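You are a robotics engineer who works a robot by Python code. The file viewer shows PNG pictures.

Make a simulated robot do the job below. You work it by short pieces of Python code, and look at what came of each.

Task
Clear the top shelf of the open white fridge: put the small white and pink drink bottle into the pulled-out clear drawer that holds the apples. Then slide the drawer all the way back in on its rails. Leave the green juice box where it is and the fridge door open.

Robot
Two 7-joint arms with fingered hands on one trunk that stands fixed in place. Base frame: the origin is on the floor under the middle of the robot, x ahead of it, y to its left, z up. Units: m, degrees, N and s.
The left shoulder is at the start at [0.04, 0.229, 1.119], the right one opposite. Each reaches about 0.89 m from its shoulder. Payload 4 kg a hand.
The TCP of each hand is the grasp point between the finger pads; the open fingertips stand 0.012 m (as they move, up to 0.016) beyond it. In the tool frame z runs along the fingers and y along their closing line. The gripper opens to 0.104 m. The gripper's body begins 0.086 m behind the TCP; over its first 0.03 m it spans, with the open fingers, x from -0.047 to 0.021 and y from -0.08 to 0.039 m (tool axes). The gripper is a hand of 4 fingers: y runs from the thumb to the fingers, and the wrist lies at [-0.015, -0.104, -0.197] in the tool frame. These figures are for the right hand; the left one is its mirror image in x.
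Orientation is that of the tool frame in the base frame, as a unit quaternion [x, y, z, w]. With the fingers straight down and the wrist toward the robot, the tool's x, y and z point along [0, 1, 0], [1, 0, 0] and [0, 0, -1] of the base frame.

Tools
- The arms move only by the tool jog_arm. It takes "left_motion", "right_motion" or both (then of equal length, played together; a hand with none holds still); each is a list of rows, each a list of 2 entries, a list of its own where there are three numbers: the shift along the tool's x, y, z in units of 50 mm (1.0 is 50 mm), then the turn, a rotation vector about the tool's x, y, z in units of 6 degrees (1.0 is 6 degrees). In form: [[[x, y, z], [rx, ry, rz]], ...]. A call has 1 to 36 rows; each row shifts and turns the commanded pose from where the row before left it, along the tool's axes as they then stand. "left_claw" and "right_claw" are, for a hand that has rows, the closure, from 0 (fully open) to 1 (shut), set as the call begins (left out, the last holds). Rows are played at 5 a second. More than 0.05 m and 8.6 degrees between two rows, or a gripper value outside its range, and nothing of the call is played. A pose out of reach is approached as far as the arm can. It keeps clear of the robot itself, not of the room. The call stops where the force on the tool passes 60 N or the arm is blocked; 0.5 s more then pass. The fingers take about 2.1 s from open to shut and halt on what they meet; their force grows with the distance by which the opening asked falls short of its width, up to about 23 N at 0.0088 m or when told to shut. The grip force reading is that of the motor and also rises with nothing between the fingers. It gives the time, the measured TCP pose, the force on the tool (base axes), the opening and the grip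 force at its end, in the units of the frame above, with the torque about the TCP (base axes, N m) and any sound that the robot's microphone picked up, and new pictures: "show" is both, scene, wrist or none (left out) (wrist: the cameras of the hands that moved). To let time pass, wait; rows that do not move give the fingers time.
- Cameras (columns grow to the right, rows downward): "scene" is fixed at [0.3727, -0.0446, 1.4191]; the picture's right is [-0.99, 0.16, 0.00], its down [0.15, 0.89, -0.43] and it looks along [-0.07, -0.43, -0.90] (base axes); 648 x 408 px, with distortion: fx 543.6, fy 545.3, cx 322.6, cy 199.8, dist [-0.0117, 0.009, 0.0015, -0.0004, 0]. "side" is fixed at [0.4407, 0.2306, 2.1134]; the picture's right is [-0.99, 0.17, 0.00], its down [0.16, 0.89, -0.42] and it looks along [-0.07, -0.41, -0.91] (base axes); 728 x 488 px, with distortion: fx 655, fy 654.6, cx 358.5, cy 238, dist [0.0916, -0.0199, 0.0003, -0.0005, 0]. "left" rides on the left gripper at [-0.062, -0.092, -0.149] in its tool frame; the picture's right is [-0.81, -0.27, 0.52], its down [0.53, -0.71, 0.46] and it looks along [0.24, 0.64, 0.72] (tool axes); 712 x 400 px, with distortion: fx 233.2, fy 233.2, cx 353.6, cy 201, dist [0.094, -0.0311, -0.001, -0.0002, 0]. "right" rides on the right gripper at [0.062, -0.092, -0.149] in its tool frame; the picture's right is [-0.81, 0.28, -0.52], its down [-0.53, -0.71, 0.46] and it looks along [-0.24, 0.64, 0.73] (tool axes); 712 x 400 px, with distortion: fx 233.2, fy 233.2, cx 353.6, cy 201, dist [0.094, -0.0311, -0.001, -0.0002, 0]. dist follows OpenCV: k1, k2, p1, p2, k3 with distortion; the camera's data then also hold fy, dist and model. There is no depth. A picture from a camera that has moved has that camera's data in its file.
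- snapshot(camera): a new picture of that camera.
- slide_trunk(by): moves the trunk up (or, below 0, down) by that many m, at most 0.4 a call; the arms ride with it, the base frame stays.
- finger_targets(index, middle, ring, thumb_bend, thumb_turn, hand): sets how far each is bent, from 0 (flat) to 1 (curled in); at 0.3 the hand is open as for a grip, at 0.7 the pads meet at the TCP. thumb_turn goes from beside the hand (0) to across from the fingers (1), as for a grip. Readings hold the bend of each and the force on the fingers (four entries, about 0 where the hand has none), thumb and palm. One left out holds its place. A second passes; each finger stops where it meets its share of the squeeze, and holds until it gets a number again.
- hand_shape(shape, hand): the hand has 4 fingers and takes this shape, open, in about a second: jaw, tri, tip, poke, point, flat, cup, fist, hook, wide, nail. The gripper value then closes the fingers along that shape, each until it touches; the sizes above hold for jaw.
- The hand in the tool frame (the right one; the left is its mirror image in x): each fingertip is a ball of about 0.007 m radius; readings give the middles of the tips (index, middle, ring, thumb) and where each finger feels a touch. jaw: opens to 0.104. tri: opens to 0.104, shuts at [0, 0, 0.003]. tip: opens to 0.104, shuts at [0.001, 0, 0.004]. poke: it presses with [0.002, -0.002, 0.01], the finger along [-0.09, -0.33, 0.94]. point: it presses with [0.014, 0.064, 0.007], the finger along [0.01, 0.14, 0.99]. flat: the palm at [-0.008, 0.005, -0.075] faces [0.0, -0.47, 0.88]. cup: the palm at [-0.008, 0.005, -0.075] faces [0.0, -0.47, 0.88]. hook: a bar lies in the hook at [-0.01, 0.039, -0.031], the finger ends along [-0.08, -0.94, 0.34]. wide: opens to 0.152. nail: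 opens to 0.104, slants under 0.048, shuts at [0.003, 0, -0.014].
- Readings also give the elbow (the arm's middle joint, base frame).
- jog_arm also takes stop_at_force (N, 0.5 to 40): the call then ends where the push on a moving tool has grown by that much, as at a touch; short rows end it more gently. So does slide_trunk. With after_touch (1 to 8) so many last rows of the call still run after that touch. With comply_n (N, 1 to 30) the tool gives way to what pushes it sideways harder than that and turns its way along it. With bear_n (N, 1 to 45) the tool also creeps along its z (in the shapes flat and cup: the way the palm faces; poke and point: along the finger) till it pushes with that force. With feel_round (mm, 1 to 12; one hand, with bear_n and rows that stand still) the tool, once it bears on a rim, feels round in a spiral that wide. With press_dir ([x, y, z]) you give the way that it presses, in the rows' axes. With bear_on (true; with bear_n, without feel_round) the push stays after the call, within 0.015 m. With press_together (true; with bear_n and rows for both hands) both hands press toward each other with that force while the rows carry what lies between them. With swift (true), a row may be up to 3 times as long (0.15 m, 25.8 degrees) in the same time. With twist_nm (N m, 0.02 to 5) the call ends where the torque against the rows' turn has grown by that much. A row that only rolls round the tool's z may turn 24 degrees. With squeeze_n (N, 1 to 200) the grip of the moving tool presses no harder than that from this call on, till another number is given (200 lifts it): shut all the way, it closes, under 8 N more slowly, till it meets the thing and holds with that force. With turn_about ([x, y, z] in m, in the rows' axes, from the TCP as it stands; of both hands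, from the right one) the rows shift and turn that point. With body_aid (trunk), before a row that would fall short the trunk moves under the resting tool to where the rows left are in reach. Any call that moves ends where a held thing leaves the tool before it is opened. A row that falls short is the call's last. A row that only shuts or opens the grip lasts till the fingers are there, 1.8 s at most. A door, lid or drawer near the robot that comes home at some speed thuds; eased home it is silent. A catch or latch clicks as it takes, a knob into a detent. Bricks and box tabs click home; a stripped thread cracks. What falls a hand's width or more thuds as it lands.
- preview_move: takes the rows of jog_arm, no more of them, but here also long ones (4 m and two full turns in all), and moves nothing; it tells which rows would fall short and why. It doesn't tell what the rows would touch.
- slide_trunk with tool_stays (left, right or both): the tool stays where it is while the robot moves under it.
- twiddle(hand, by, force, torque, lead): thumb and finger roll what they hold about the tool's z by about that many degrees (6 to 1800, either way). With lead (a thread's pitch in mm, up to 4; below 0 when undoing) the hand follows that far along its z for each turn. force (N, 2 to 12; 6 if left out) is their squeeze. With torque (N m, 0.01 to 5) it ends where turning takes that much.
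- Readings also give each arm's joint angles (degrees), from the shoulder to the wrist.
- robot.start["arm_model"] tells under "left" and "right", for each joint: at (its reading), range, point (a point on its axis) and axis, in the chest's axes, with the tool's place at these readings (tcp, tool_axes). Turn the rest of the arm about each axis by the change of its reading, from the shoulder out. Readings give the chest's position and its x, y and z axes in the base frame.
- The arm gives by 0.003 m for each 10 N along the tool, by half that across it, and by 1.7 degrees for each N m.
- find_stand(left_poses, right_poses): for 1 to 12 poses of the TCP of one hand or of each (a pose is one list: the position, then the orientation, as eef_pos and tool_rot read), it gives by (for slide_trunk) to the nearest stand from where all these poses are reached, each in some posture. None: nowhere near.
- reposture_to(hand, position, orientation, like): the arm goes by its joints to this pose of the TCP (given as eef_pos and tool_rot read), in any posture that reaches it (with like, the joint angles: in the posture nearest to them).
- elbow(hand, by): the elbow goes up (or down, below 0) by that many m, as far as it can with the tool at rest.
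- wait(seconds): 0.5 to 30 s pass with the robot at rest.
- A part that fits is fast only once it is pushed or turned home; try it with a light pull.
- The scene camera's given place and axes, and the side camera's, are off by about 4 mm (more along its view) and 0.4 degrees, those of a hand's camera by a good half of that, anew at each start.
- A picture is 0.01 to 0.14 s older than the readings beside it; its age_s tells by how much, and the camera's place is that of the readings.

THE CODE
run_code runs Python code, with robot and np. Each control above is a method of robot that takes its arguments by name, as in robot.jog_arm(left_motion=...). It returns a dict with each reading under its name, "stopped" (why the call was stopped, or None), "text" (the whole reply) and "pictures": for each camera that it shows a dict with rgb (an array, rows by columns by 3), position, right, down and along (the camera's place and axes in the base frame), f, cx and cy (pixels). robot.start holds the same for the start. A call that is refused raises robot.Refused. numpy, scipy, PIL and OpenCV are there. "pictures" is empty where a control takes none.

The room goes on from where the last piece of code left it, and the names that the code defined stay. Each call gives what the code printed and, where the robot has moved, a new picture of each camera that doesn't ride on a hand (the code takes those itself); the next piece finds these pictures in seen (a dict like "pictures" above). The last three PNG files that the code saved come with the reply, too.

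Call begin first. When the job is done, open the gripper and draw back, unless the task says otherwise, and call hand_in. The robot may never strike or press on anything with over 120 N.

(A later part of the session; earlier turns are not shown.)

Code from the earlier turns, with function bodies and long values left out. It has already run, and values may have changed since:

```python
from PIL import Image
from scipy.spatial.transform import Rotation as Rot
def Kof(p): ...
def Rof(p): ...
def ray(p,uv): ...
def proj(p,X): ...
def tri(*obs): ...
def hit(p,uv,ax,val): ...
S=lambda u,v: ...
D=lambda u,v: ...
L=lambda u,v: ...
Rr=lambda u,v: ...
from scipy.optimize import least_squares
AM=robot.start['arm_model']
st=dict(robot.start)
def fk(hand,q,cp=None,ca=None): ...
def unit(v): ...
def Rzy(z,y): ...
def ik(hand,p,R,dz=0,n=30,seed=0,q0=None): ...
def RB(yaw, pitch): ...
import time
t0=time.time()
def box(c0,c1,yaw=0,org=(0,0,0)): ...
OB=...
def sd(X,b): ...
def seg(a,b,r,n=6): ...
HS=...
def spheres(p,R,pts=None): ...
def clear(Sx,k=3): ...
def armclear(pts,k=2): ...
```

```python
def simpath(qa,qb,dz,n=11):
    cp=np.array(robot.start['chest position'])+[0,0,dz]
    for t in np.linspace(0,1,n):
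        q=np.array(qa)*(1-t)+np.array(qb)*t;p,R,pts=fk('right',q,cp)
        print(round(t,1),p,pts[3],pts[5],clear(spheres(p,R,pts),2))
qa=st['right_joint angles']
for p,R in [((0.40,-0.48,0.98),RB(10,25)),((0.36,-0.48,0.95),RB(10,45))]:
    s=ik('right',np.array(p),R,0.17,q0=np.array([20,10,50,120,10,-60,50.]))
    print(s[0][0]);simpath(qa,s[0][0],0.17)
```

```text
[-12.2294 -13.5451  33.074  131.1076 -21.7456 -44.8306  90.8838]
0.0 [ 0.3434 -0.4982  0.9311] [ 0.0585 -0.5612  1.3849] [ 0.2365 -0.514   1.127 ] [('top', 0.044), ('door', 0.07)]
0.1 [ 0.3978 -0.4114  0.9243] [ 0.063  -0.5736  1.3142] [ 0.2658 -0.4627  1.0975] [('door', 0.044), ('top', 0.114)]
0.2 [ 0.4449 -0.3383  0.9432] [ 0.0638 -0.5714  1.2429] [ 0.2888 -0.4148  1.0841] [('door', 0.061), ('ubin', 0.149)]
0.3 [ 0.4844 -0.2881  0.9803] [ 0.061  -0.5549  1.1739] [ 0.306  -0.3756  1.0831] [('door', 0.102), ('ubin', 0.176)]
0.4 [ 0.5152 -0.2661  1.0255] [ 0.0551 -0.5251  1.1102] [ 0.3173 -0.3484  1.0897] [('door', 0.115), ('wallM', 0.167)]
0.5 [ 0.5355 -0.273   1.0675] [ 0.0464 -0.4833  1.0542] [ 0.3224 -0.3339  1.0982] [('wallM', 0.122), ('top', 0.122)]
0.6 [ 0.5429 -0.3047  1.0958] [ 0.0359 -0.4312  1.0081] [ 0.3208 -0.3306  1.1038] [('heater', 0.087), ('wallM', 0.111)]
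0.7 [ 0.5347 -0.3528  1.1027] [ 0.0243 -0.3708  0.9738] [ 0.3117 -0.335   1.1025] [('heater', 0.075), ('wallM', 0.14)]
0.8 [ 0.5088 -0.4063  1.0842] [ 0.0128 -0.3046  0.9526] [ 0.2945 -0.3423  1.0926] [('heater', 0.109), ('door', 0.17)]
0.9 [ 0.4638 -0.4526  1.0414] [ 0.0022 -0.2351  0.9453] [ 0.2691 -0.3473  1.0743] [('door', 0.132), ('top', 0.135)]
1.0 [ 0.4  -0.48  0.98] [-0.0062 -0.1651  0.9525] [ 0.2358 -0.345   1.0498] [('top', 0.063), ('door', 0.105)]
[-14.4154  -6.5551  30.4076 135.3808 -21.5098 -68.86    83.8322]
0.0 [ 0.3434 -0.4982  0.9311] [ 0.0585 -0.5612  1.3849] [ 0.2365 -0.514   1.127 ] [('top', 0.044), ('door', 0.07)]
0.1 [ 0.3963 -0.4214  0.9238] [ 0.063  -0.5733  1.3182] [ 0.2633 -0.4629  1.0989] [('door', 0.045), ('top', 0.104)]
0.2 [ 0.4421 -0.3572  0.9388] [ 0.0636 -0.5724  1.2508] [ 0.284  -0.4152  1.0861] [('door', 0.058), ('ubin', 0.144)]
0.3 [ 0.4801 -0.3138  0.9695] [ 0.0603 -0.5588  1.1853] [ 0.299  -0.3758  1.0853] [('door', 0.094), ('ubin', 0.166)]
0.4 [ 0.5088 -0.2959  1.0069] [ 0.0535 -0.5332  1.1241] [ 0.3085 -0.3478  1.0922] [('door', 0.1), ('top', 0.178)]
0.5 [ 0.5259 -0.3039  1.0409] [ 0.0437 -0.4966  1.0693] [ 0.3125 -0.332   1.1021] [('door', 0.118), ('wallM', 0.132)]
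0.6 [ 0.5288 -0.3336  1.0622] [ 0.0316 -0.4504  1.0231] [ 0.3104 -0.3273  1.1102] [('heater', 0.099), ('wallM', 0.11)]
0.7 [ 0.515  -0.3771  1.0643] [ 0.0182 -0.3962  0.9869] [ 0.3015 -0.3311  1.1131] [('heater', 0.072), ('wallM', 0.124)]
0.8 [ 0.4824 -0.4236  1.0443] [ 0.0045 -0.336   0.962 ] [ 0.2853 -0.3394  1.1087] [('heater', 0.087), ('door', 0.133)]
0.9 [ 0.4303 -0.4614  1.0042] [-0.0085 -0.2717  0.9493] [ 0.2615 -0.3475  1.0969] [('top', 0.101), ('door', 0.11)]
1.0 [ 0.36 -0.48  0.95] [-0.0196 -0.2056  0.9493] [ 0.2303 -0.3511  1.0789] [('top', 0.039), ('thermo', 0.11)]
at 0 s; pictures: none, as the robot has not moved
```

```python
def upd(r):
    global st
    st.update({k:v for k,v in r.items() if k not in('pictures',)}); return r
def pose(h='right'): return np.array(st[h+'_eef_pos']),Rot.from_quat(st[h+'_tool_rot']).as_matrix()
def rows_to(p,R,h='right',step=0.025,astep=5,start=None):
    p0,R0=pose(h) if start is None else start
    p=np.array(p,float); R=R0 if R is None else R
    rv=Rot.from_matrix(R0.T@R).as_rotvec()
    n=int(max(1,np.ceil(np.linalg.norm(p-p0)/step),np.ceil(np.degrees(np.linalg.norm(rv))/astep)))
    rows=[];Rc=R0
    for i in range(n):
        rows.append([(Rc.T@(p-p0)/n/0.05).tolist(),(np.degrees(rv)/n/6).tolist()]);Rc=Rc@Rot.from_rotvec(rv/n).as_matrix()
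    return rows
def rep(h='right'):
    p,R=pose(h);q=st[h+'_joint angles'];pts=fk(h,q)[2]
    print(h,'t',st['t'],'stop',st.get('stopped'),'p',p,'z',R[:,2].round(3),'y',R[:,1].round(3),'F',st[h+'_force'],'w',st[h+'_gripper_width'],'q',q,'elb',st[h+'_elbow'],'chestz',st['chest position'][2],clear(spheres(p,R,pts)) if h=='right' else '')
def go(p,R=None,h='right',step=0.025,astep=5,claw=None,**kw):
    rows=rows_to(p,R,h,step,astep)
    for i in range(0,len(rows),36):
        a={h+'_motion':rows[i:i+36]}
        if claw is not None: a[h+'_claw']=claw
        r=upd(robot.jog_arm(**a,**kw))
        if r['stopped']: break
    rep(h);return r
def snap(c):
    return robot.snapshot(camera=c)['pictures'][c]
def save(p,name,crop=None,s=2):
    im=p['rgb'] if crop is None else p['rgb'][crop[1]:crop[3],crop[0]:crop[2]]
    Image.fromarray(im).resize((im.shape[1]*s,im.shape[0]*s),Image.LANCZOS).save(name)
go(pose()[0]+[-0.02,0.03,0.0],stop_at_force=8)
r=upd(robot.slide_trunk(by=0.16));print(r['text'])
go(pose('left')[0]+[-0.02,0.17,0],h='left')
go(pose()[0]+[0,0.02,0.04])
```

```text
right t 2.5 stop None p [ 0.3311 -0.4669  0.7562] z [ 0.     0.003 -1.   ] y [ 1.    -0.003 -0.   ] F [0.2, -0.1, 0.0] w 0.1037 q [3.1, 110.6, -56.4, 127.4, -7.6, -20.5, 108.5] elb [0.0511, -0.5606, 1.217] chestz 1.1186 [('ubin', 0.022), ('top', 0.026), ('thermo', 0.057)]
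t: 5.0
left_eef_pos: [0.3786, -0.0491, 0.8902]
left_tool_rot: [0.707, 0.708, -0.002, -0.001]
left_force: [0.6, 0.6, -0.5]
left_torque: [-0.01, 0.0, -0.04]
left_gripper_width: 0.1036
left_grip_force: 0.1
left_shape: jaw
left_bend: [0.3, 0.3, 0.3, 0.3, 0.97]
left_finger forces: [0.0, 0.1, 0.0, 0.0, 0.0, 0.0]
left_fingertips: [[-0.0058, 0.0579, 0.0026], [0.0109, 0.0595, 0.0041], [0.0276, 0.0593, 0.0005], [0.0, -0.059, 0.0021]]
left_joint angles: [14.6, 3.4, -58.9, 118.3, -18.2, -102.5, 53.3]
left_elbow: [0.1418, 0.225, 0.9497]
right_eef_pos: [0.3319, -0.4681, 0.9155]
right_tool_rot: [0.708, 0.706, 0.001, -0.001]
right_force: [0.4, 0.3, -0.2]
right_torque: [-0.02, -0.03, 0.01]
right_gripper_width: 0.1037
right_grip_force: 0.0
right_shape: jaw
right_bend: [0.3, 0.3, 0.3, 0.3, 0.97]
right_finger forces: [0.0, 0.0, 0.0, 0.1, 0.1, 0.0]
right_fingertips: [[0.0059, 0.0579, 0.0033], [-0.0108, 0.0589, 0.0038], [-0.0271, 0.0592, 0.0004], [0.0004, -0.0591, 0.0025]]
right_joint angles: [3.2, 110.7, -57.0, 127.4, -9.0, -20.4, 109.8]
right_elbow: [0.0506, -0.561, 1.3778]
trunk travel left (down, up): [-0.485, 0.022]
chest position: [0.0174, -0.001, 1.2783]
chest axes: [[0.9999, 0.0, -0.0133], [0.0, 1.0, 0.0003], [0.0133, -0.0003, 0.9999]]
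left t 7.3 stop None p [0.3574 0.1208 0.891 ] z [-0.003 -0.003 -1.   ] y [ 1.     0.001 -0.003] F [0.0, 0.0, -0.2] w 0.1036 q [3.3, 30.0, -43.8, 138.9, -5.2, -94.7, 50.9] elb [0.0803, 0.3819, 0.9751] chestz 1.2796 
right t 8.2 stop None p [ 0.3309 -0.4461  0.9565] z [-0.001  0.001 -1.   ] y [ 1.    -0.003 -0.001] F [0.4, 0.6, -0.4] w 0.1037 q [3.6, 117.2, -54.0, 134.1, -3.3, -21.7, 108.8] elb [0.0475, -0.5435, 1.4183] chestz 1.2796 [('top', 0.096), ('door', 0.102), ('wallP', 0.123)]
at 8 s; pictures: scene, side
```

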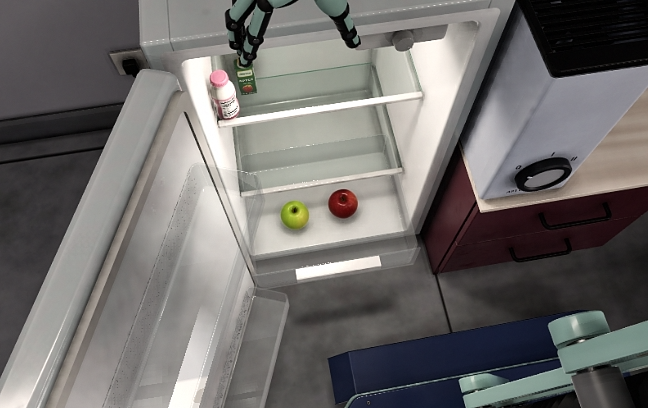

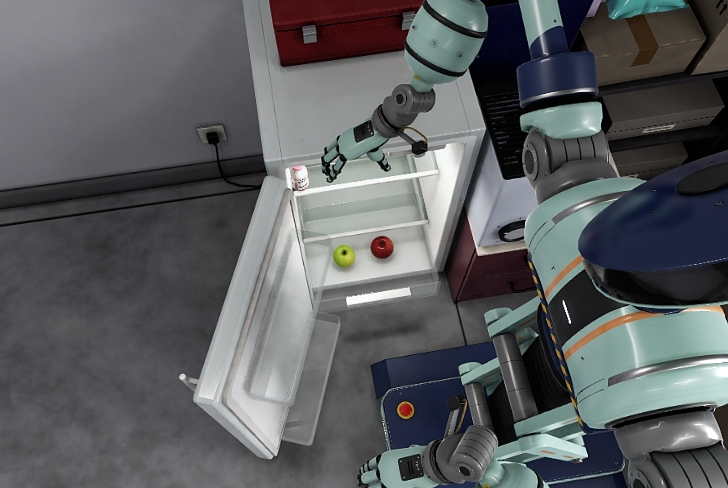

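```python
P1=dict(seen)
save(P1['scene'],'scene.png',(180,30,450,310),5)
pt=np.array([0.42,-0.45,1.0]);Rt=RB(10,25)
s=ik('right',pt,Rt,0.16,q0=np.array([15,-5,60,125,10,-55,40.]));print(s[0][0]);simpath(st['right_joint angles'],s[0][0],0.16)
r=upd(robot.reposture_to(hand='right',position=pt.tolist(),orientation=Rot.from_matrix(Rt).as_quat().tolist(),like=s[0][0].tolist()));rep()
W1=snap('right');save(W1,'wr.png')
```

```text
[ -7.4733 -17.8271  29.5188 134.5882 -27.0099 -49.3119  87.2768]
0.0 [ 0.3189 -0.4471  0.9606] [ 0.0499 -0.5471  1.4155] [ 0.2121 -0.4629  1.1566] [('top', 0.099), ('door', 0.114)]
0.1 [ 0.3736 -0.3641  0.9572] [ 0.0592 -0.5693  1.3404] [ 0.2416 -0.419   1.1293] [('door', 0.092), ('top', 0.173)]
0.2 [ 0.4217 -0.2928  0.9799] [ 0.0652 -0.574   1.2624] [ 0.2656 -0.3765  1.1167] [('door', 0.106), ('ubin', 0.19)]
0.3 [ 0.4626 -0.2436  1.0219] [ 0.0677 -0.5613  1.1856] [ 0.2843 -0.3408  1.1159] [('door', 0.148), ('tool', 0.175)]
0.4 [ 0.4955 -0.2231  1.0724] [ 0.0667 -0.5321  1.1138] [ 0.2981 -0.3158  1.1224] [('door', 0.166), ('top', 0.169)]
0.5 [ 0.519 -0.233  1.119] [ 0.0626 -0.488   1.0504] [ 0.3067 -0.3027  1.1309] [('wallM', 0.117), ('top', 0.117)]
0.6 [ 0.531  -0.2691  1.1495] [ 0.0561 -0.4313  0.9986] [ 0.3099 -0.3003  1.136 ] [('heater', 0.086), ('wallM', 0.104)]
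0.7 [ 0.529  -0.3223  1.1546] [ 0.0479 -0.3646  0.9608] [ 0.3069 -0.3055  1.1336] [('heater', 0.077), ('wallM', 0.14)]
0.8 [ 0.5107 -0.3797  1.1295] [ 0.0391 -0.2912  0.9388] [ 0.2971 -0.3133  1.1214] [('heater', 0.12), ('wallM', 0.204)]
0.9 [ 0.4744 -0.4267  1.0756] [ 0.0307 -0.2146  0.9337] [ 0.2801 -0.3183  1.0993] [('door', 0.167), ('top', 0.176)]
1.0 [ 0.42 -0.45  1.  ] [ 0.0236 -0.1385  0.9458] [ 0.2558 -0.315   1.0698] [('top', 0.091), ('door', 0.105)]
right t 12.1 stop None p [ 0.4203 -0.4497  0.9999] z [ 0.891 -0.155 -0.427] y [-0.172 -0.985 -0.   ] F [0.0, -0.5, 0.3] w 0.1037 q [-23.9, 31.0, 4.0, 136.7, -33.2, -78.4, 140.4] elb [-0.0525, -0.4091, 0.998] chestz 1.2798 [('heater', 0.076), ('top', 0.091), ('door', 0.105)]
at 12 s; pictures: scene, side, scene.png, wr.png
```

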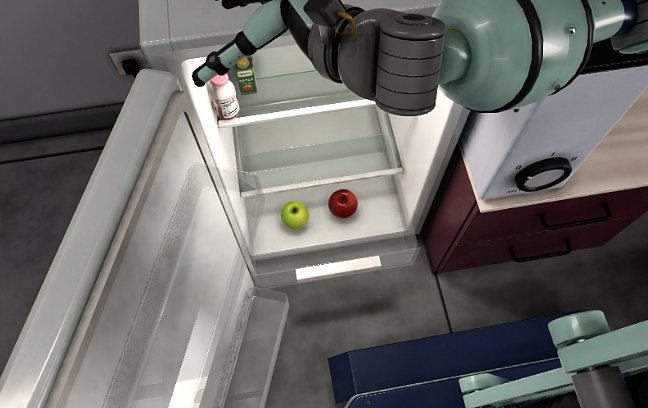

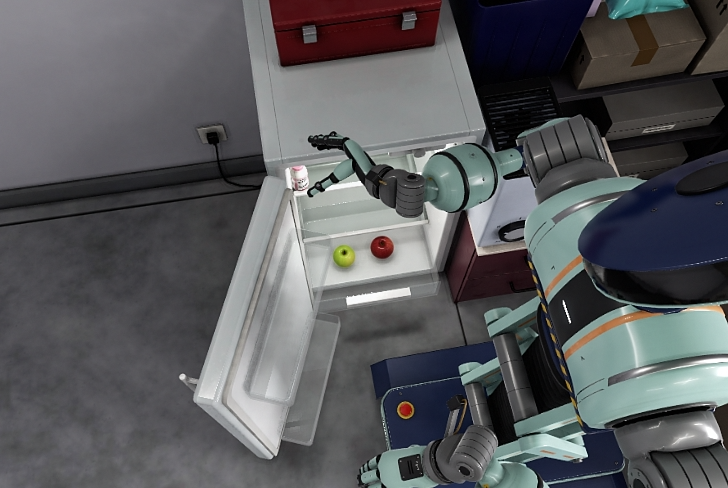

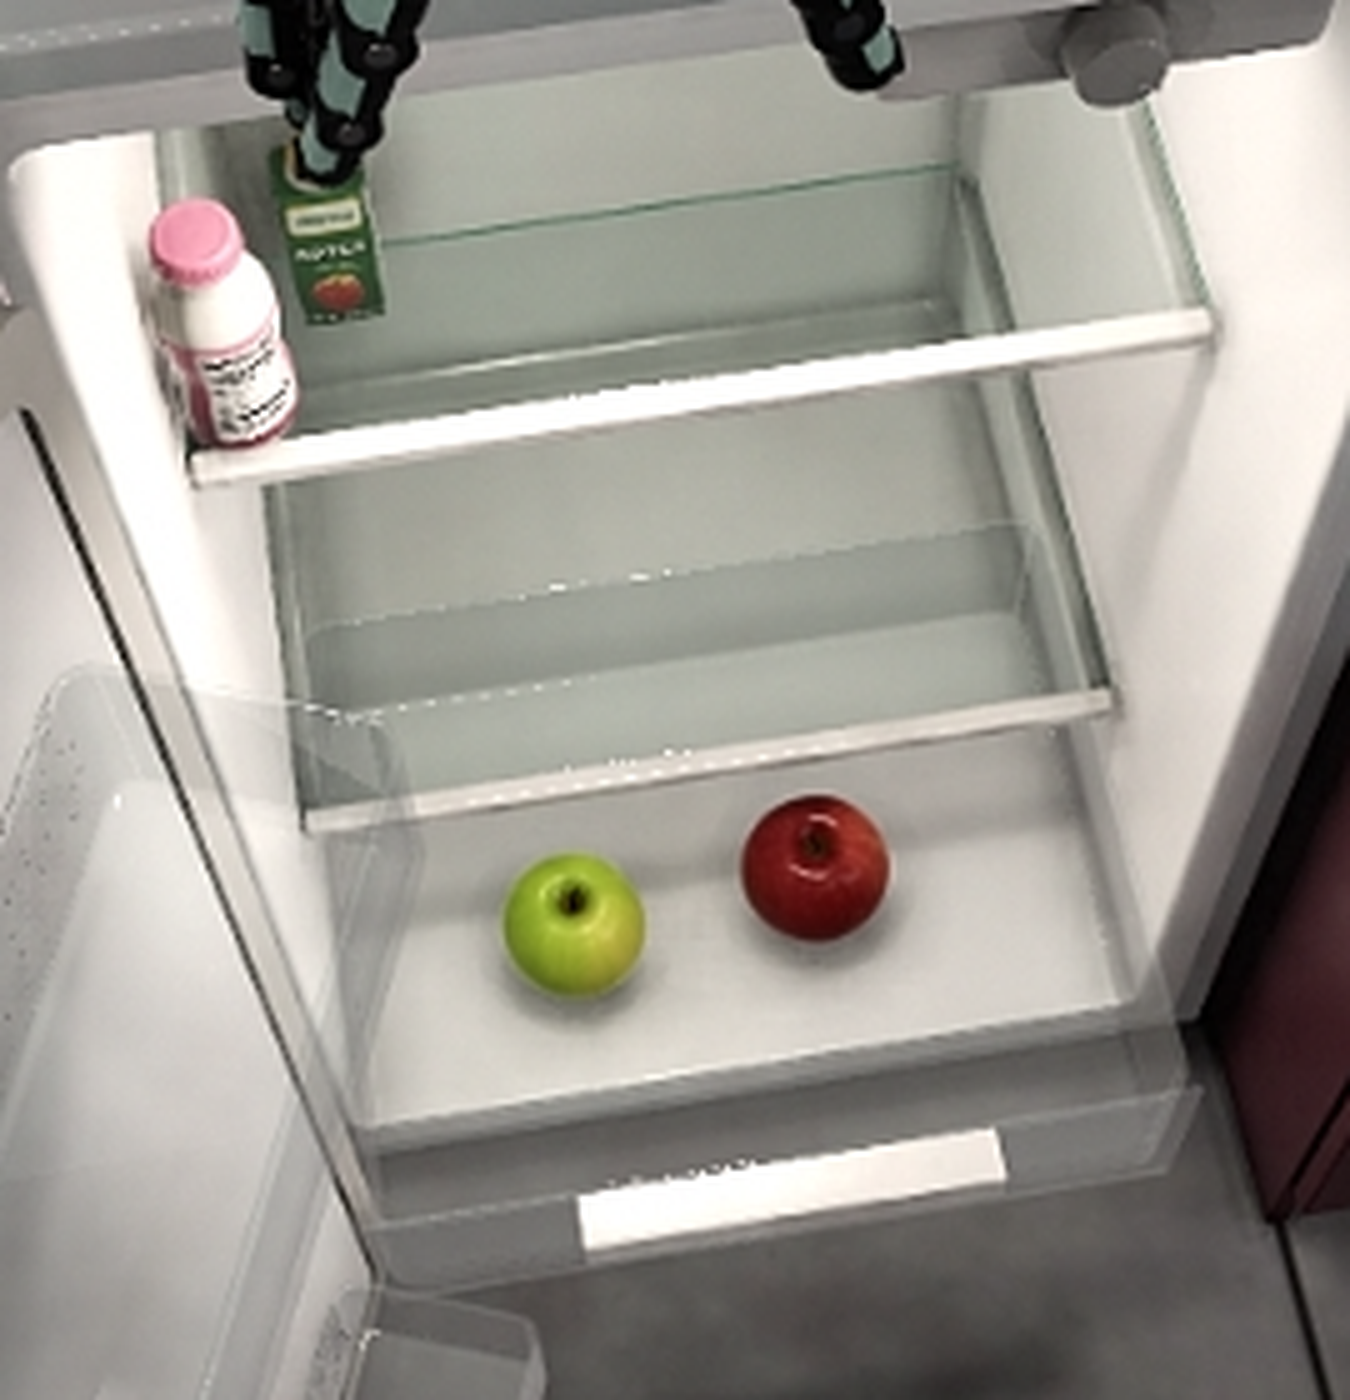

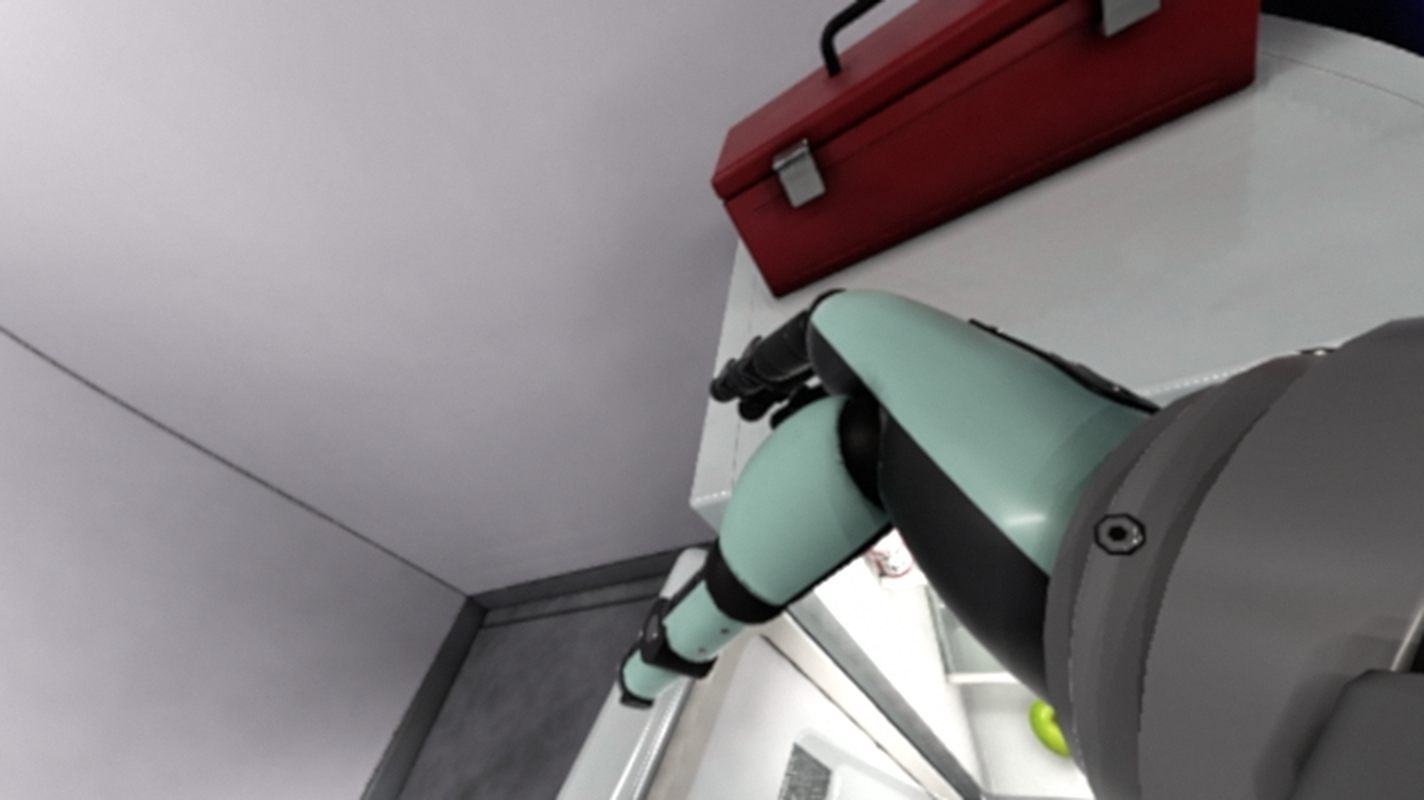

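```python
def family(p,R,dz,qs,nsteps=14,dq=10,idx=2):
    rg=np.array(AM['right']['range']);cp=np.array(robot.start['chest position'])+[0,0,dz];q=np.array(qs,float);out=[]
    for k in range(nsteps):
        tgt=qs[idx]+k*dq
        def f(x):
            pp,RR,_=fk('right',x,cp); return np.r_[(pp-p),0.2*Rot.from_matrix(RR@R.T).as_rotvec(),1e-3*(x[idx]-tgt)]
        s=least_squares(f,q,max_nfev=50);q=s.x;pts=fk('right',q,cp)[2]
        ok=np.all((q>rg[:,0])&(q<rg[:,1]))
        print(np.round(q),ok,round(np.linalg.norm(s.fun),3),pts[3].round(2),pts[5].round(2),armclear(pts));out.append(q)
    return out
fam=family(np.array([0.48,-0.62,1.05]),RB(10,25),0.16,st['right_joint angles'])
print()
fam2=family(np.array([0.33,-0.48,0.68]),RB(20,25),-0.1,[-20,30,10,120,-20,-70,140])
print()
fam2=family(np.array([0.33,-0.52,0.68]),RB(45,25),-0.2,[-20,30,10,120,-20,-70,140])
```

```text
[-30.  76.  10. 114.  -4. -69. 171.] True 0.009 [ 0.03 -0.57  1.2 ] [ 0.32 -0.48  1.12] [('tool', 0.177), ('top', 0.199)]
[-30.  70.  15. 115.  -4. -67. 164.] True 0.001 [ 0.01 -0.56  1.17] [ 0.32 -0.48  1.12] [('tool', 0.177), ('top', 0.194)]
[-11.  39.  24. 115.  -8. -63. 125.] True 0.0 [ 0.02 -0.46  1.02] [ 0.32 -0.48  1.12] [('heater', 0.091), ('wallM', 0.104)]
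[  1.  20.  34. 115.  -8. -60.  98.] True 0.0 [ 0.07 -0.36  0.96] [ 0.32 -0.48  1.12] [('heater', 0.089), ('top', 0.135)]
[ 12.   7.  44. 115.  -7. -57.  77.] True 0.0 [ 0.13 -0.29  0.95] [ 0.32 -0.48  1.12] [('top', 0.16), ('heater', 0.168)]
[ 22.  -3.  54. 115.  -6. -56.  59.] True 0.0 [ 0.19 -0.24  0.97] [ 0.32 -0.48  1.12] [('top', 0.174), ('door', 0.222)]
[ 33.  -9.  64. 115.  -4. -55.  43.] True 0.0 [ 0.24 -0.2   1.  ] [ 0.32 -0.48  1.12] [('top', 0.188), ('door', 0.22)]
[ 43. -13.  74. 115.  -2. -54.  28.] True 0.0 [ 0.28 -0.18  1.04] [ 0.32 -0.48  1.12] [('top', 0.201), ('door', 0.221)]
[ 54. -15.  84. 115.  -0. -54.  14.] True 0.0 [ 0.32 -0.17  1.08] [ 0.32 -0.48  1.12] [('top', 0.204), ('door', 0.225)]
[ 64. -15.  94. 115.   2. -54.   1.] True 0.0 [ 0.35 -0.17  1.13] [ 0.32 -0.48  1.12] [('top', 0.204), ('door', 0.231)]
[ 74. -13. 104. 115.   4. -54. -13.] True 0.0 [ 0.37 -0.18  1.18] [ 0.32 -0.48  1.12] [('top', 0.204), ('door', 0.24)]
[ 85. -10. 114. 115.   5. -55. -27.] True 0.0 [ 0.38 -0.2   1.24] [ 0.32 -0.48  1.12] [('top', 0.204), ('door', 0.24)]
[ 95.  -4. 124. 115.   7. -56. -42.] True 0.0 [ 0.39 -0.23  1.29] [ 0.32 -0.48  1.12] [('top', 0.204), ('door', 0.24)]
[106.   5. 134. 115.   8. -58. -60.] True 0.0 [ 0.37 -0.28  1.35] [ 0.32 -0.48  1.12] [('top', 0.204), ('door', 0.24)]

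[-35.  16.  10. 133. -46. -68. 146.] True 0.0 [-0.12 -0.33  0.73] [ 0.19 -0.32  0.75] [('heater', 0.061), ('wallM', 0.166)]
[-30.  -3.  20. 133. -45. -53. 130.] True 0.0 [-0.11 -0.22  0.71] [ 0.19 -0.32  0.75] [('heater', 0.127), ('ubin', 0.181)]
[-23. -17.  30. 133. -39. -42. 112.] True 0.0 [-0.07 -0.14  0.7 ] [ 0.19 -0.32  0.75] [('heater', 0.163), ('ubin', 0.181)]
[-15. -28.  40. 133. -29. -34.  94.] False 0.0 [-0.02 -0.09  0.71] [ 0.19 -0.32  0.75] [('ubin', 0.181), ('heater', 0.184)]
[ -7. -35.  50. 133. -16. -30.  74.] False 0.0 [ 0.03 -0.05  0.72] [ 0.19 -0.32  0.75] [('ubin', 0.181), ('heater', 0.201)]
[  2. -40.  60. 133.  -3. -28.  56.] False 0.0 [ 0.07 -0.03  0.74] [ 0.19 -0.32  0.75] [('ubin', 0.181), ('heater', 0.201)]
[ 11. -43.  70. 133.   9. -29.  39.] False 0.0 [ 0.1  -0.01  0.76] [ 0.19 -0.32  0.75] [('ubin', 0.181), ('heater', 0.201)]
[ 20. -45.  80. 133.  19. -30.  24.] False 0.0 [ 0.14 -0.01  0.77] [ 0.19 -0.32  0.75] [('ubin', 0.181), ('heater', 0.201)]
[ 29. -46.  90. 133.  27. -33.  12.] False 0.0 [ 0.17 -0.    0.79] [ 0.19 -0.32  0.75] [('ubin', 0.181), ('heater', 0.201)]
[ 38. -45. 100. 133.  33. -37.   2.] False 0.0 [ 0.2  -0.01  0.81] [ 0.19 -0.32  0.75] [('ubin', 0.181), ('heater', 0.201)]
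[ 48. -43. 110. 133.  38. -41.  -8.] False 0.0 [ 0.23 -0.01  0.83] [ 0.19 -0.32  0.75] [('ubin', 0.173), ('heater', 0.201)]
[ 57. -40. 120. 133.  42. -46. -17.] False 0.0 [ 0.27 -0.03  0.85] [ 0.19 -0.32  0.75] [('ubin', 0.163), ('heater', 0.201)]
[ 65. -35. 130. 133.  45. -52. -25.] False 0.0 [ 0.3  -0.05  0.88] [ 0.19 -0.32  0.75] [('ubin', 0.149), ('heater', 0.201)]
[ 74. -28. 140. 133.  46. -60. -35.] False 0.0 [ 0.34 -0.09  0.91] [ 0.19 -0.32  0.75] [('ubin', 0.132), ('door', 0.179)]

[ -13.   18.   10.  137.  -51. -103.  132.] True 0.0 [-0.   -0.34  0.59] [ 0.27 -0.32  0.75] [('heater', 0.05), ('ubin', 0.103)]
[ -7.  -3.  20. 137. -59. -84. 119.] True 0.0 [ 0.03 -0.22  0.57] [ 0.27 -0.32  0.75] [('ubin', 0.104), ('heater', 0.164)]
[  0. -18.  30. 137. -62. -68. 110.] True 0.0 [ 0.07 -0.14  0.59] [ 0.27 -0.32  0.75] [('ubin', 0.104), ('heater', 0.171)]
[  8. -29.  40. 137. -62. -56. 102.] False 0.0 [ 0.11 -0.08  0.61] [ 0.27 -0.32  0.75] [('ubin', 0.104), ('heater', 0.171)]
[ 17. -36.  50. 137. -61. -46.  95.] False 0.0 [ 0.15 -0.04  0.65] [ 0.27 -0.32  0.75] [('ubin', 0.104), ('heater', 0.171)]
[ 26. -41.  60. 137. -59. -38.  88.] False 0.0 [ 0.18 -0.02  0.68] [ 0.27 -0.32  0.75] [('ubin', 0.104), ('heater', 0.171)]
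[ 35. -44.  70. 137. -55. -31.  81.] False 0.0 [ 0.2  -0.01  0.71] [ 0.27 -0.32  0.75] [('ubin', 0.104), ('heater', 0.171)]
[ 45. -46.  80. 137. -49. -25.  71.] False 0.0 [ 0.23 -0.    0.74] [ 0.27 -0.32  0.75] [('ubin', 0.104), ('heater', 0.171)]
[ 54. -47.  90. 137. -39. -21.  59.] False 0.0 [0.25 0.   0.77] [ 0.27 -0.32  0.75] [('ubin', 0.104), ('heater', 0.171)]
[ 63. -46. 100. 137. -24. -17.  40.] False 0.0 [ 0.27 -0.    0.8 ] [ 0.27 -0.32  0.75] [('ubin', 0.104), ('heater', 0.171)]
[ 73. -44. 110. 137.  -1. -15.  15.] False 0.0 [ 0.29 -0.01  0.83] [ 0.27 -0.32  0.75] [('ubin', 0.102), ('heater', 0.171)]
[ 82. -41. 120. 137.  24. -17. -14.] False 0.0 [ 0.31 -0.02  0.86] [ 0.27 -0.32  0.75] [('ubin', 0.096), ('heater', 0.171)]
[ 91. -36. 130. 137.  43. -22. -37.] False 0.0 [ 0.33 -0.04  0.9 ] [ 0.27 -0.32  0.75] [('ubin', 0.091), ('heater', 0.171)]
[ 99. -29. 140. 137.  55. -31. -54.] False 0.0 [ 0.35 -0.08  0.95] [ 0.27 -0.32  0.75] [('ubin', 0.086), ('door', 0.168)]
at 12 s; pictures: none, as the robot has not moved
```

```python
def prev(p,R=None):
    r=robot.preview_move(right_motion=rows_to(p,R,step=0.045,astep=8));print(r['text'][:600])
prev((0.32,-0.45,0.88),RB(20,28))
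go((0.33,-0.45,0.92),RB(20,28))
```

```text
every row is in reach
right fingertips at the last pose, as now bent (base frame): [[0.305, -0.507, 0.884], [0.299, -0.505, 0.868], [0.288, -0.501, 0.855], [0.342, -0.395, 0.879]]
right t 13.5 stop None p [ 0.3288 -0.4502  0.9189] z [ 0.833 -0.305 -0.462] y [-0.344 -0.939 -0.002] F [0.2, 0.1, 0.2] w 0.1038 q [-37.1, 20.7, 1.6, 133.1, -49.2, -75.9, 152.9] elb [-0.1299, -0.353, 1.0069] chestz 1.2798 [('top', 0.041), ('thermo', 0.085), ('heater', 0.107)]
at 13 s; pictures: scene, side
```

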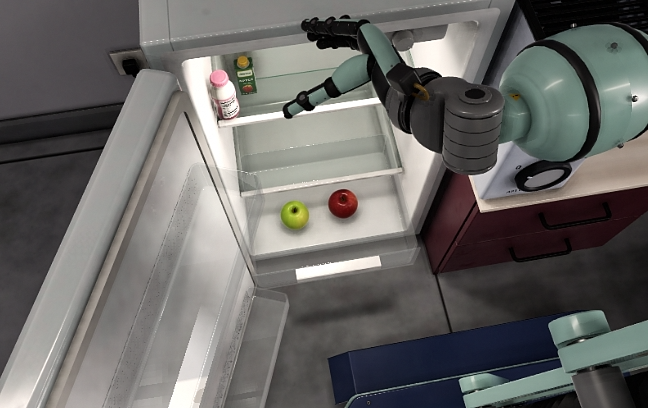

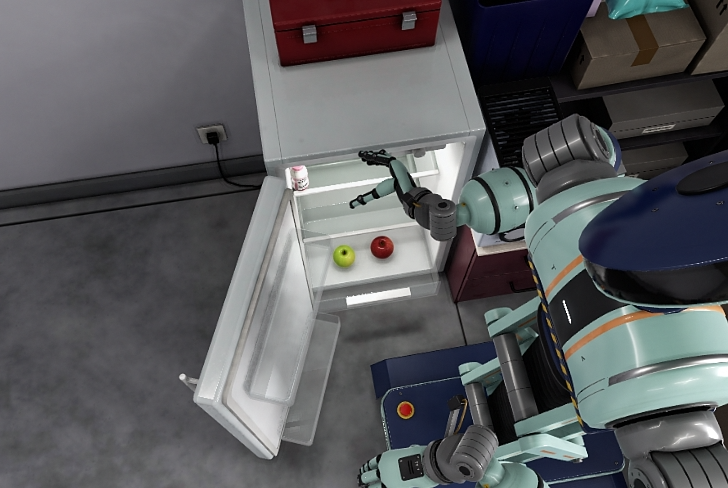

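```python
print(hit(*S(1447,597),2,0.42),hit(*S(1660,232),1,-0.457))
go((0.31,-0.45,0.80),RB(22,30))
go((0.30,-0.46,0.70),RB(25,30))
W2=snap('right');save(W2,'wr.png')
```

```text
[-0.0275 -0.4652  0.42  ] [-0.0153 -0.457   0.8236]
right t 14.9 stop None p [ 0.3109 -0.4497  0.8002] z [ 0.801 -0.323 -0.503] y [-0.374 -0.927  0.   ] F [-0.4, -0.8, -0.1] w 0.1038 q [-35.0, 12.7, 0.4, 112.9, -59.1, -64.6, 164.6] elb [-0.1288, -0.3039, 0.9881] chestz 1.2792 [('top', 0.042), ('thermo', 0.058), ('ubin', 0.061)]
right t 16.4 stop None p [ 0.3002 -0.4605  0.7087] z [ 0.788 -0.365 -0.497] y [-0.42  -0.908  0.   ] F [0.6, 0.2, 1.5] w 0.1038 q [-25.6, -7.7, 18.9, 91.2, -82.0, -40.5, 174.4] elb [-0.0822, -0.1929, 0.9573] chestz 1.28 [('ubin', 0.057), ('thermo', 0.07), ('top', 0.11)]
at 16 s; pictures: scene, side, wr.png
```

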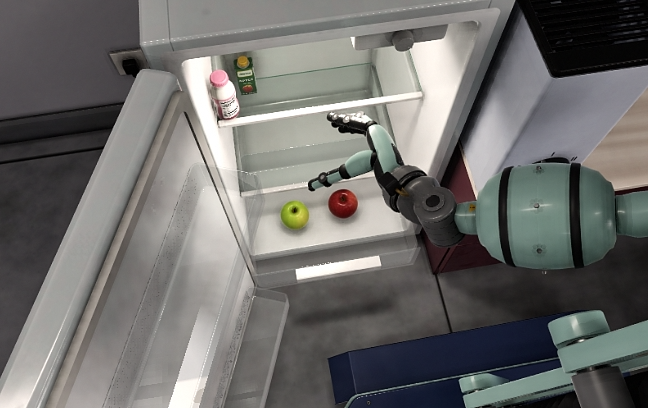

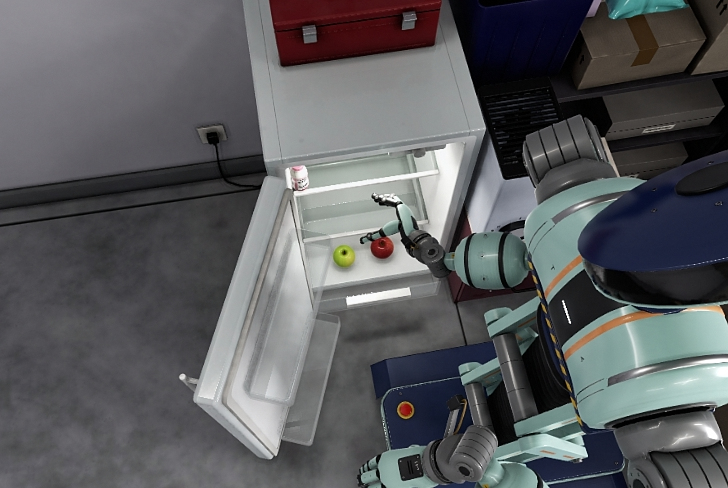

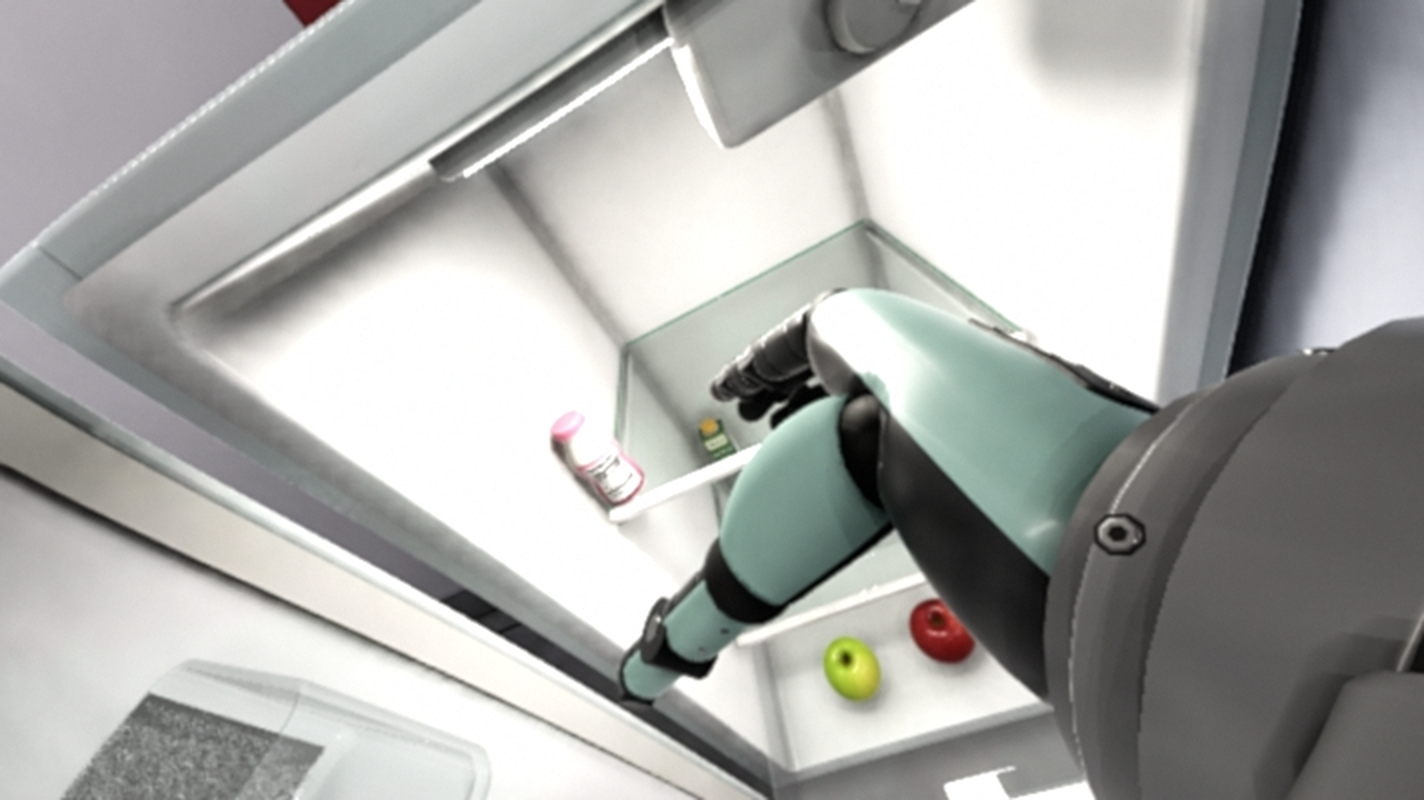

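```python
S1=lambda u,v:(P1['scene'],((u+.5)/5-.5+180,(v+.5)/5-.5+30))
Wf=lambda p,s=2,o=(0,0):(lambda u,v:(p,((u+.5)/s-.5+o[0],(v+.5)/s-.5+o[1])))
w2=Wf(W2)
for n,o in dict(cap=[S1(196,235),w2(567,422)],tsL=[S1(192,470),w2(612,516)],tsR=[S1(1215,322),w2(1030,337)],lsL=[S1(305,820),w2(738,640)],green=[S1(574,925),w2(851,669)],red=[S1(815,868),w2(942,631)],
   gstem=[S1(574,900),w2(846,659)],opL=[S1(12,165),w2(175,312)],juice=[S(728,180),w2(708,426)],knob=[S1(1113,62),w2(872,12)],floorFL=[S1(370,1130),w2(790,772)],ubin=[S(770,520),w2(485,750)],ubind=[S(585,492),w2(190,662)],ftl=[S(425,135),w2(0,280)]).items():
    print(n,*tri(*o))
save(W2,'z.png',(250,180,400,280),10)
for dz in [0.05,-0.1]:
    print(dz);family(np.array([0.44,-0.69,0.6]),RB(15,25),dz,[-20,40,-10,80,-20,-50,170],nsteps=8,dq=20)
```

```text
cap [ 0.4556 -0.6859  0.6339] [0.0015, 0.0015]
tsL [ 0.4774 -0.6614  0.5251] [0.0012, 0.0012]
tsR [ 0.0575 -0.677   0.5072] [0.0017, 0.0017]
lsL [ 0.4744 -0.6591  0.2199] [0.0011, 0.0011]
green [ 0.3504 -0.6115  0.1518] [0.0017, 0.0017]
red [ 0.2262 -0.6103  0.1792] [0.0018, 0.0018]
gstem [ 0.3489 -0.6148  0.1746] [0.0017, 0.0017]
opL [ 0.4787 -0.5507  0.8419] [0.0019, 0.0019]
juice [ 0.4248 -0.9767  0.3311] [0.0023, 0.0023]
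knob [ 0.1674 -0.5677  0.8031] [0.0001, 0.0001]
floorFL [ 0.4685 -0.5342  0.121 ] [0.0018, 0.0018]
ubin [ 0.4057 -0.4244  0.697 ] [0.0188, 0.0188]
ubind [ 0.4883 -0.4426  0.7531] [0.001, 0.001]
ftl [ 0.5211 -0.5518  0.8827] [0.0011, 0.0011]
0.05
[  4.  35. -10.  42. -72. -32. 209.] False 0.0 [ 0.09 -0.42  0.89] [ 0.29 -0.54  0.67] [('thermo', 0.019), ('top', 0.03)]
[  4.  28.  10.  42. -89. -24. 206.] False 0.0 [ 0.09 -0.39  0.87] [ 0.29 -0.54  0.67] [('thermo', 0.029), ('top', 0.049)]
[   7.   20.   30.   42. -114.  -16.  211.] False 0.0 [ 0.1  -0.36  0.86] [ 0.29 -0.54  0.67] [('thermo', 0.038), ('top', 0.064)]
[  12.   15.   50.   42. -163.  -10.  239.] False 0.0 [ 0.13 -0.34  0.85] [ 0.29 -0.54  0.67] [('thermo', 0.045), ('top', 0.073)]
[  19.   11.   70.   42. -225.  -13.  280.] False 0.0 [ 0.16 -0.32  0.86] [ 0.29 -0.54  0.67] [('thermo', 0.049), ('top', 0.077)]
[  26.    9.   90.   42. -260.  -20.  294.] False 0.0 [ 0.19 -0.32  0.87] [ 0.29 -0.54  0.67] [('thermo', 0.049), ('top', 0.075)]
[  34.   11.  110.   42. -281.  -28.  294.] False 0.0 [ 0.22 -0.32  0.89] [ 0.29 -0.54  0.67] [('thermo', 0.045), ('top', 0.069)]
[  41.   15.  130.   42. -298.  -36.  289.] False 0.0 [ 0.24 -0.34  0.91] [ 0.29 -0.54  0.67] [('thermo', 0.039), ('top', 0.058)]
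-0.1
[-16.  58. -10.  85. -28. -51. 185.] False 0.0 [ 0.02 -0.52  0.83] [ 0.29 -0.54  0.67] [('heater', -0.034), ('wallM', -0.032)]
[-16.  41.  10.  85. -32. -42. 163.] True 0.0 [-0.   -0.46  0.77] [ 0.29 -0.54  0.67] [('heater', -0.053), ('wallM', 0.008)]
[ -8.  22.  30.  85. -28. -31. 131.] True 0.0 [ 0.02 -0.37  0.71] [ 0.29 -0.54  0.67] [('heater', 0.022), ('wallM', 0.066)]
[  4.   7.  50.  85.  -9. -23.  86.] True 0.0 [ 0.09 -0.3   0.68] [ 0.29 -0.54  0.67] [('thermo', 0.077), ('ubin', 0.109)]
[ 20.  -1.  70.  85.  15. -24.  38.] True 0.0 [ 0.17 -0.25  0.7 ] [ 0.29 -0.54  0.67] [('thermo', 0.077), ('ubin', 0.082)]
[ 35.  -4.  90.  85.  29. -31.   3.] True 0.0 [ 0.24 -0.24  0.74] [ 0.29 -0.54  0.67] [('ubin', 0.059), ('thermo', 0.077)]
[ 51.  -1. 110.  85.  32. -40. -23.] True 0.0 [ 0.3  -0.25  0.79] [ 0.29 -0.54  0.67] [('ubin', 0.038), ('thermo', 0.077)]
[ 66.   7. 130.  85.  29. -50. -46.] True 0.0 [ 0.34 -0.3   0.86] [ 0.29 -0.54  0.67] [('ubin', 0.019), ('thermo', 0.063)]
at 16 s; pictures: z.png
```

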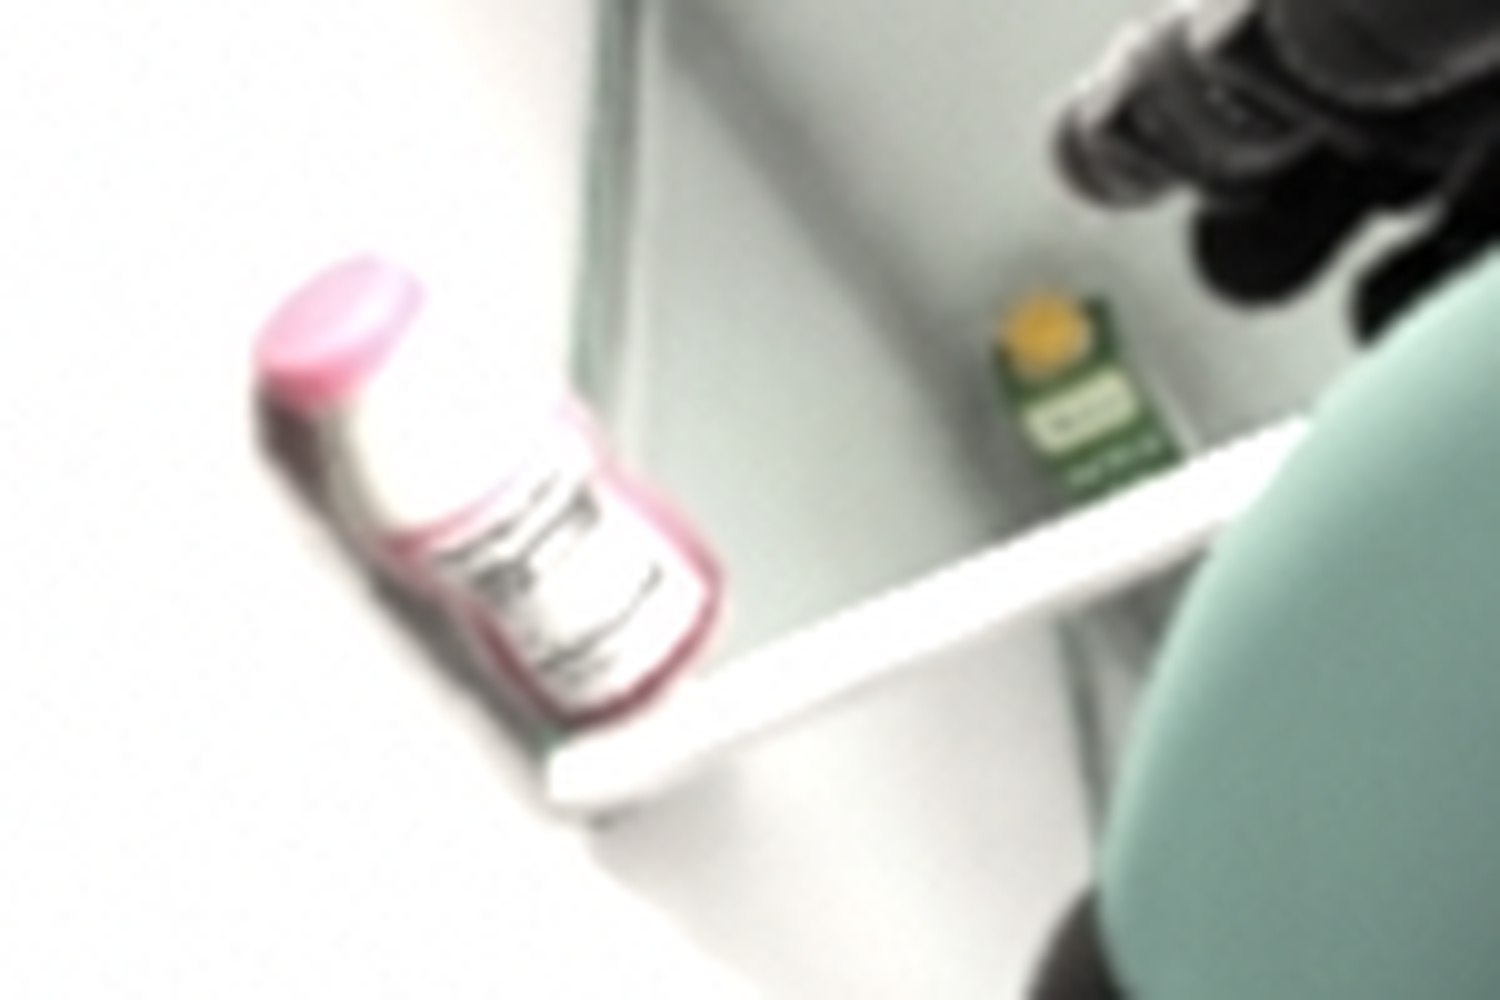

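```python
OB['wallP']=box((0.476,-1.1,0),(0.522,-0.55,0.885)); OB['wallM']=box((0.02,-1.1,0),(0.066,-0.55,0.885))
OB['tshelf']=box((0.06,-1.1,0.515),(0.48,-0.655,0.535));OB['lshelf']=box((0.06,-1.1,0.208),(0.48,-0.652,0.23))
OB['thermo']=box((0.09,-0.75,0.765),(0.25,-0.562,0.84));OB['heater']=box((-0.3,-1,0.4),(-0.01,-0.445,0.835))
r=upd(robot.slide_trunk(by=-0.08,tool_stays='right'));rep()
go((0.32,-0.54,0.69),RB(20,25),stop_at_force=10)
W3=snap('right');save(W3,'wr.png')
```

```text
right t 17.2 stop None p [ 0.3005 -0.4614  0.7094] z [ 0.786 -0.366 -0.498] y [-0.421 -0.907  0.002] F [-0.3, -0.2, 0.0] w 0.1038 q [-25.8, -8.1, 19.1, 92.3, -81.1, -40.5, 172.9] elb [-0.0858, -0.1877, 0.9558] chestz 1.2766 [('thermo', 0.054), ('ubin', 0.056), ('top', 0.109)]
right t 18.5 stop None p [ 0.3032 -0.4696  0.7044] z [ 0.794 -0.358 -0.492] y [-0.412 -0.911 -0.003] F [-0.6, 1.4, -0.3] w 0.1038 q [-24.7, -8.2, 21.3, 91.0, -82.2, -37.9, 173.6] elb [-0.0768, -0.1911, 0.9524] chestz 1.2745 [('thermo', 0.052), ('ubin', 0.052), ('top', 0.109)]
at 19 s; pictures: scene, side, wr.png
```

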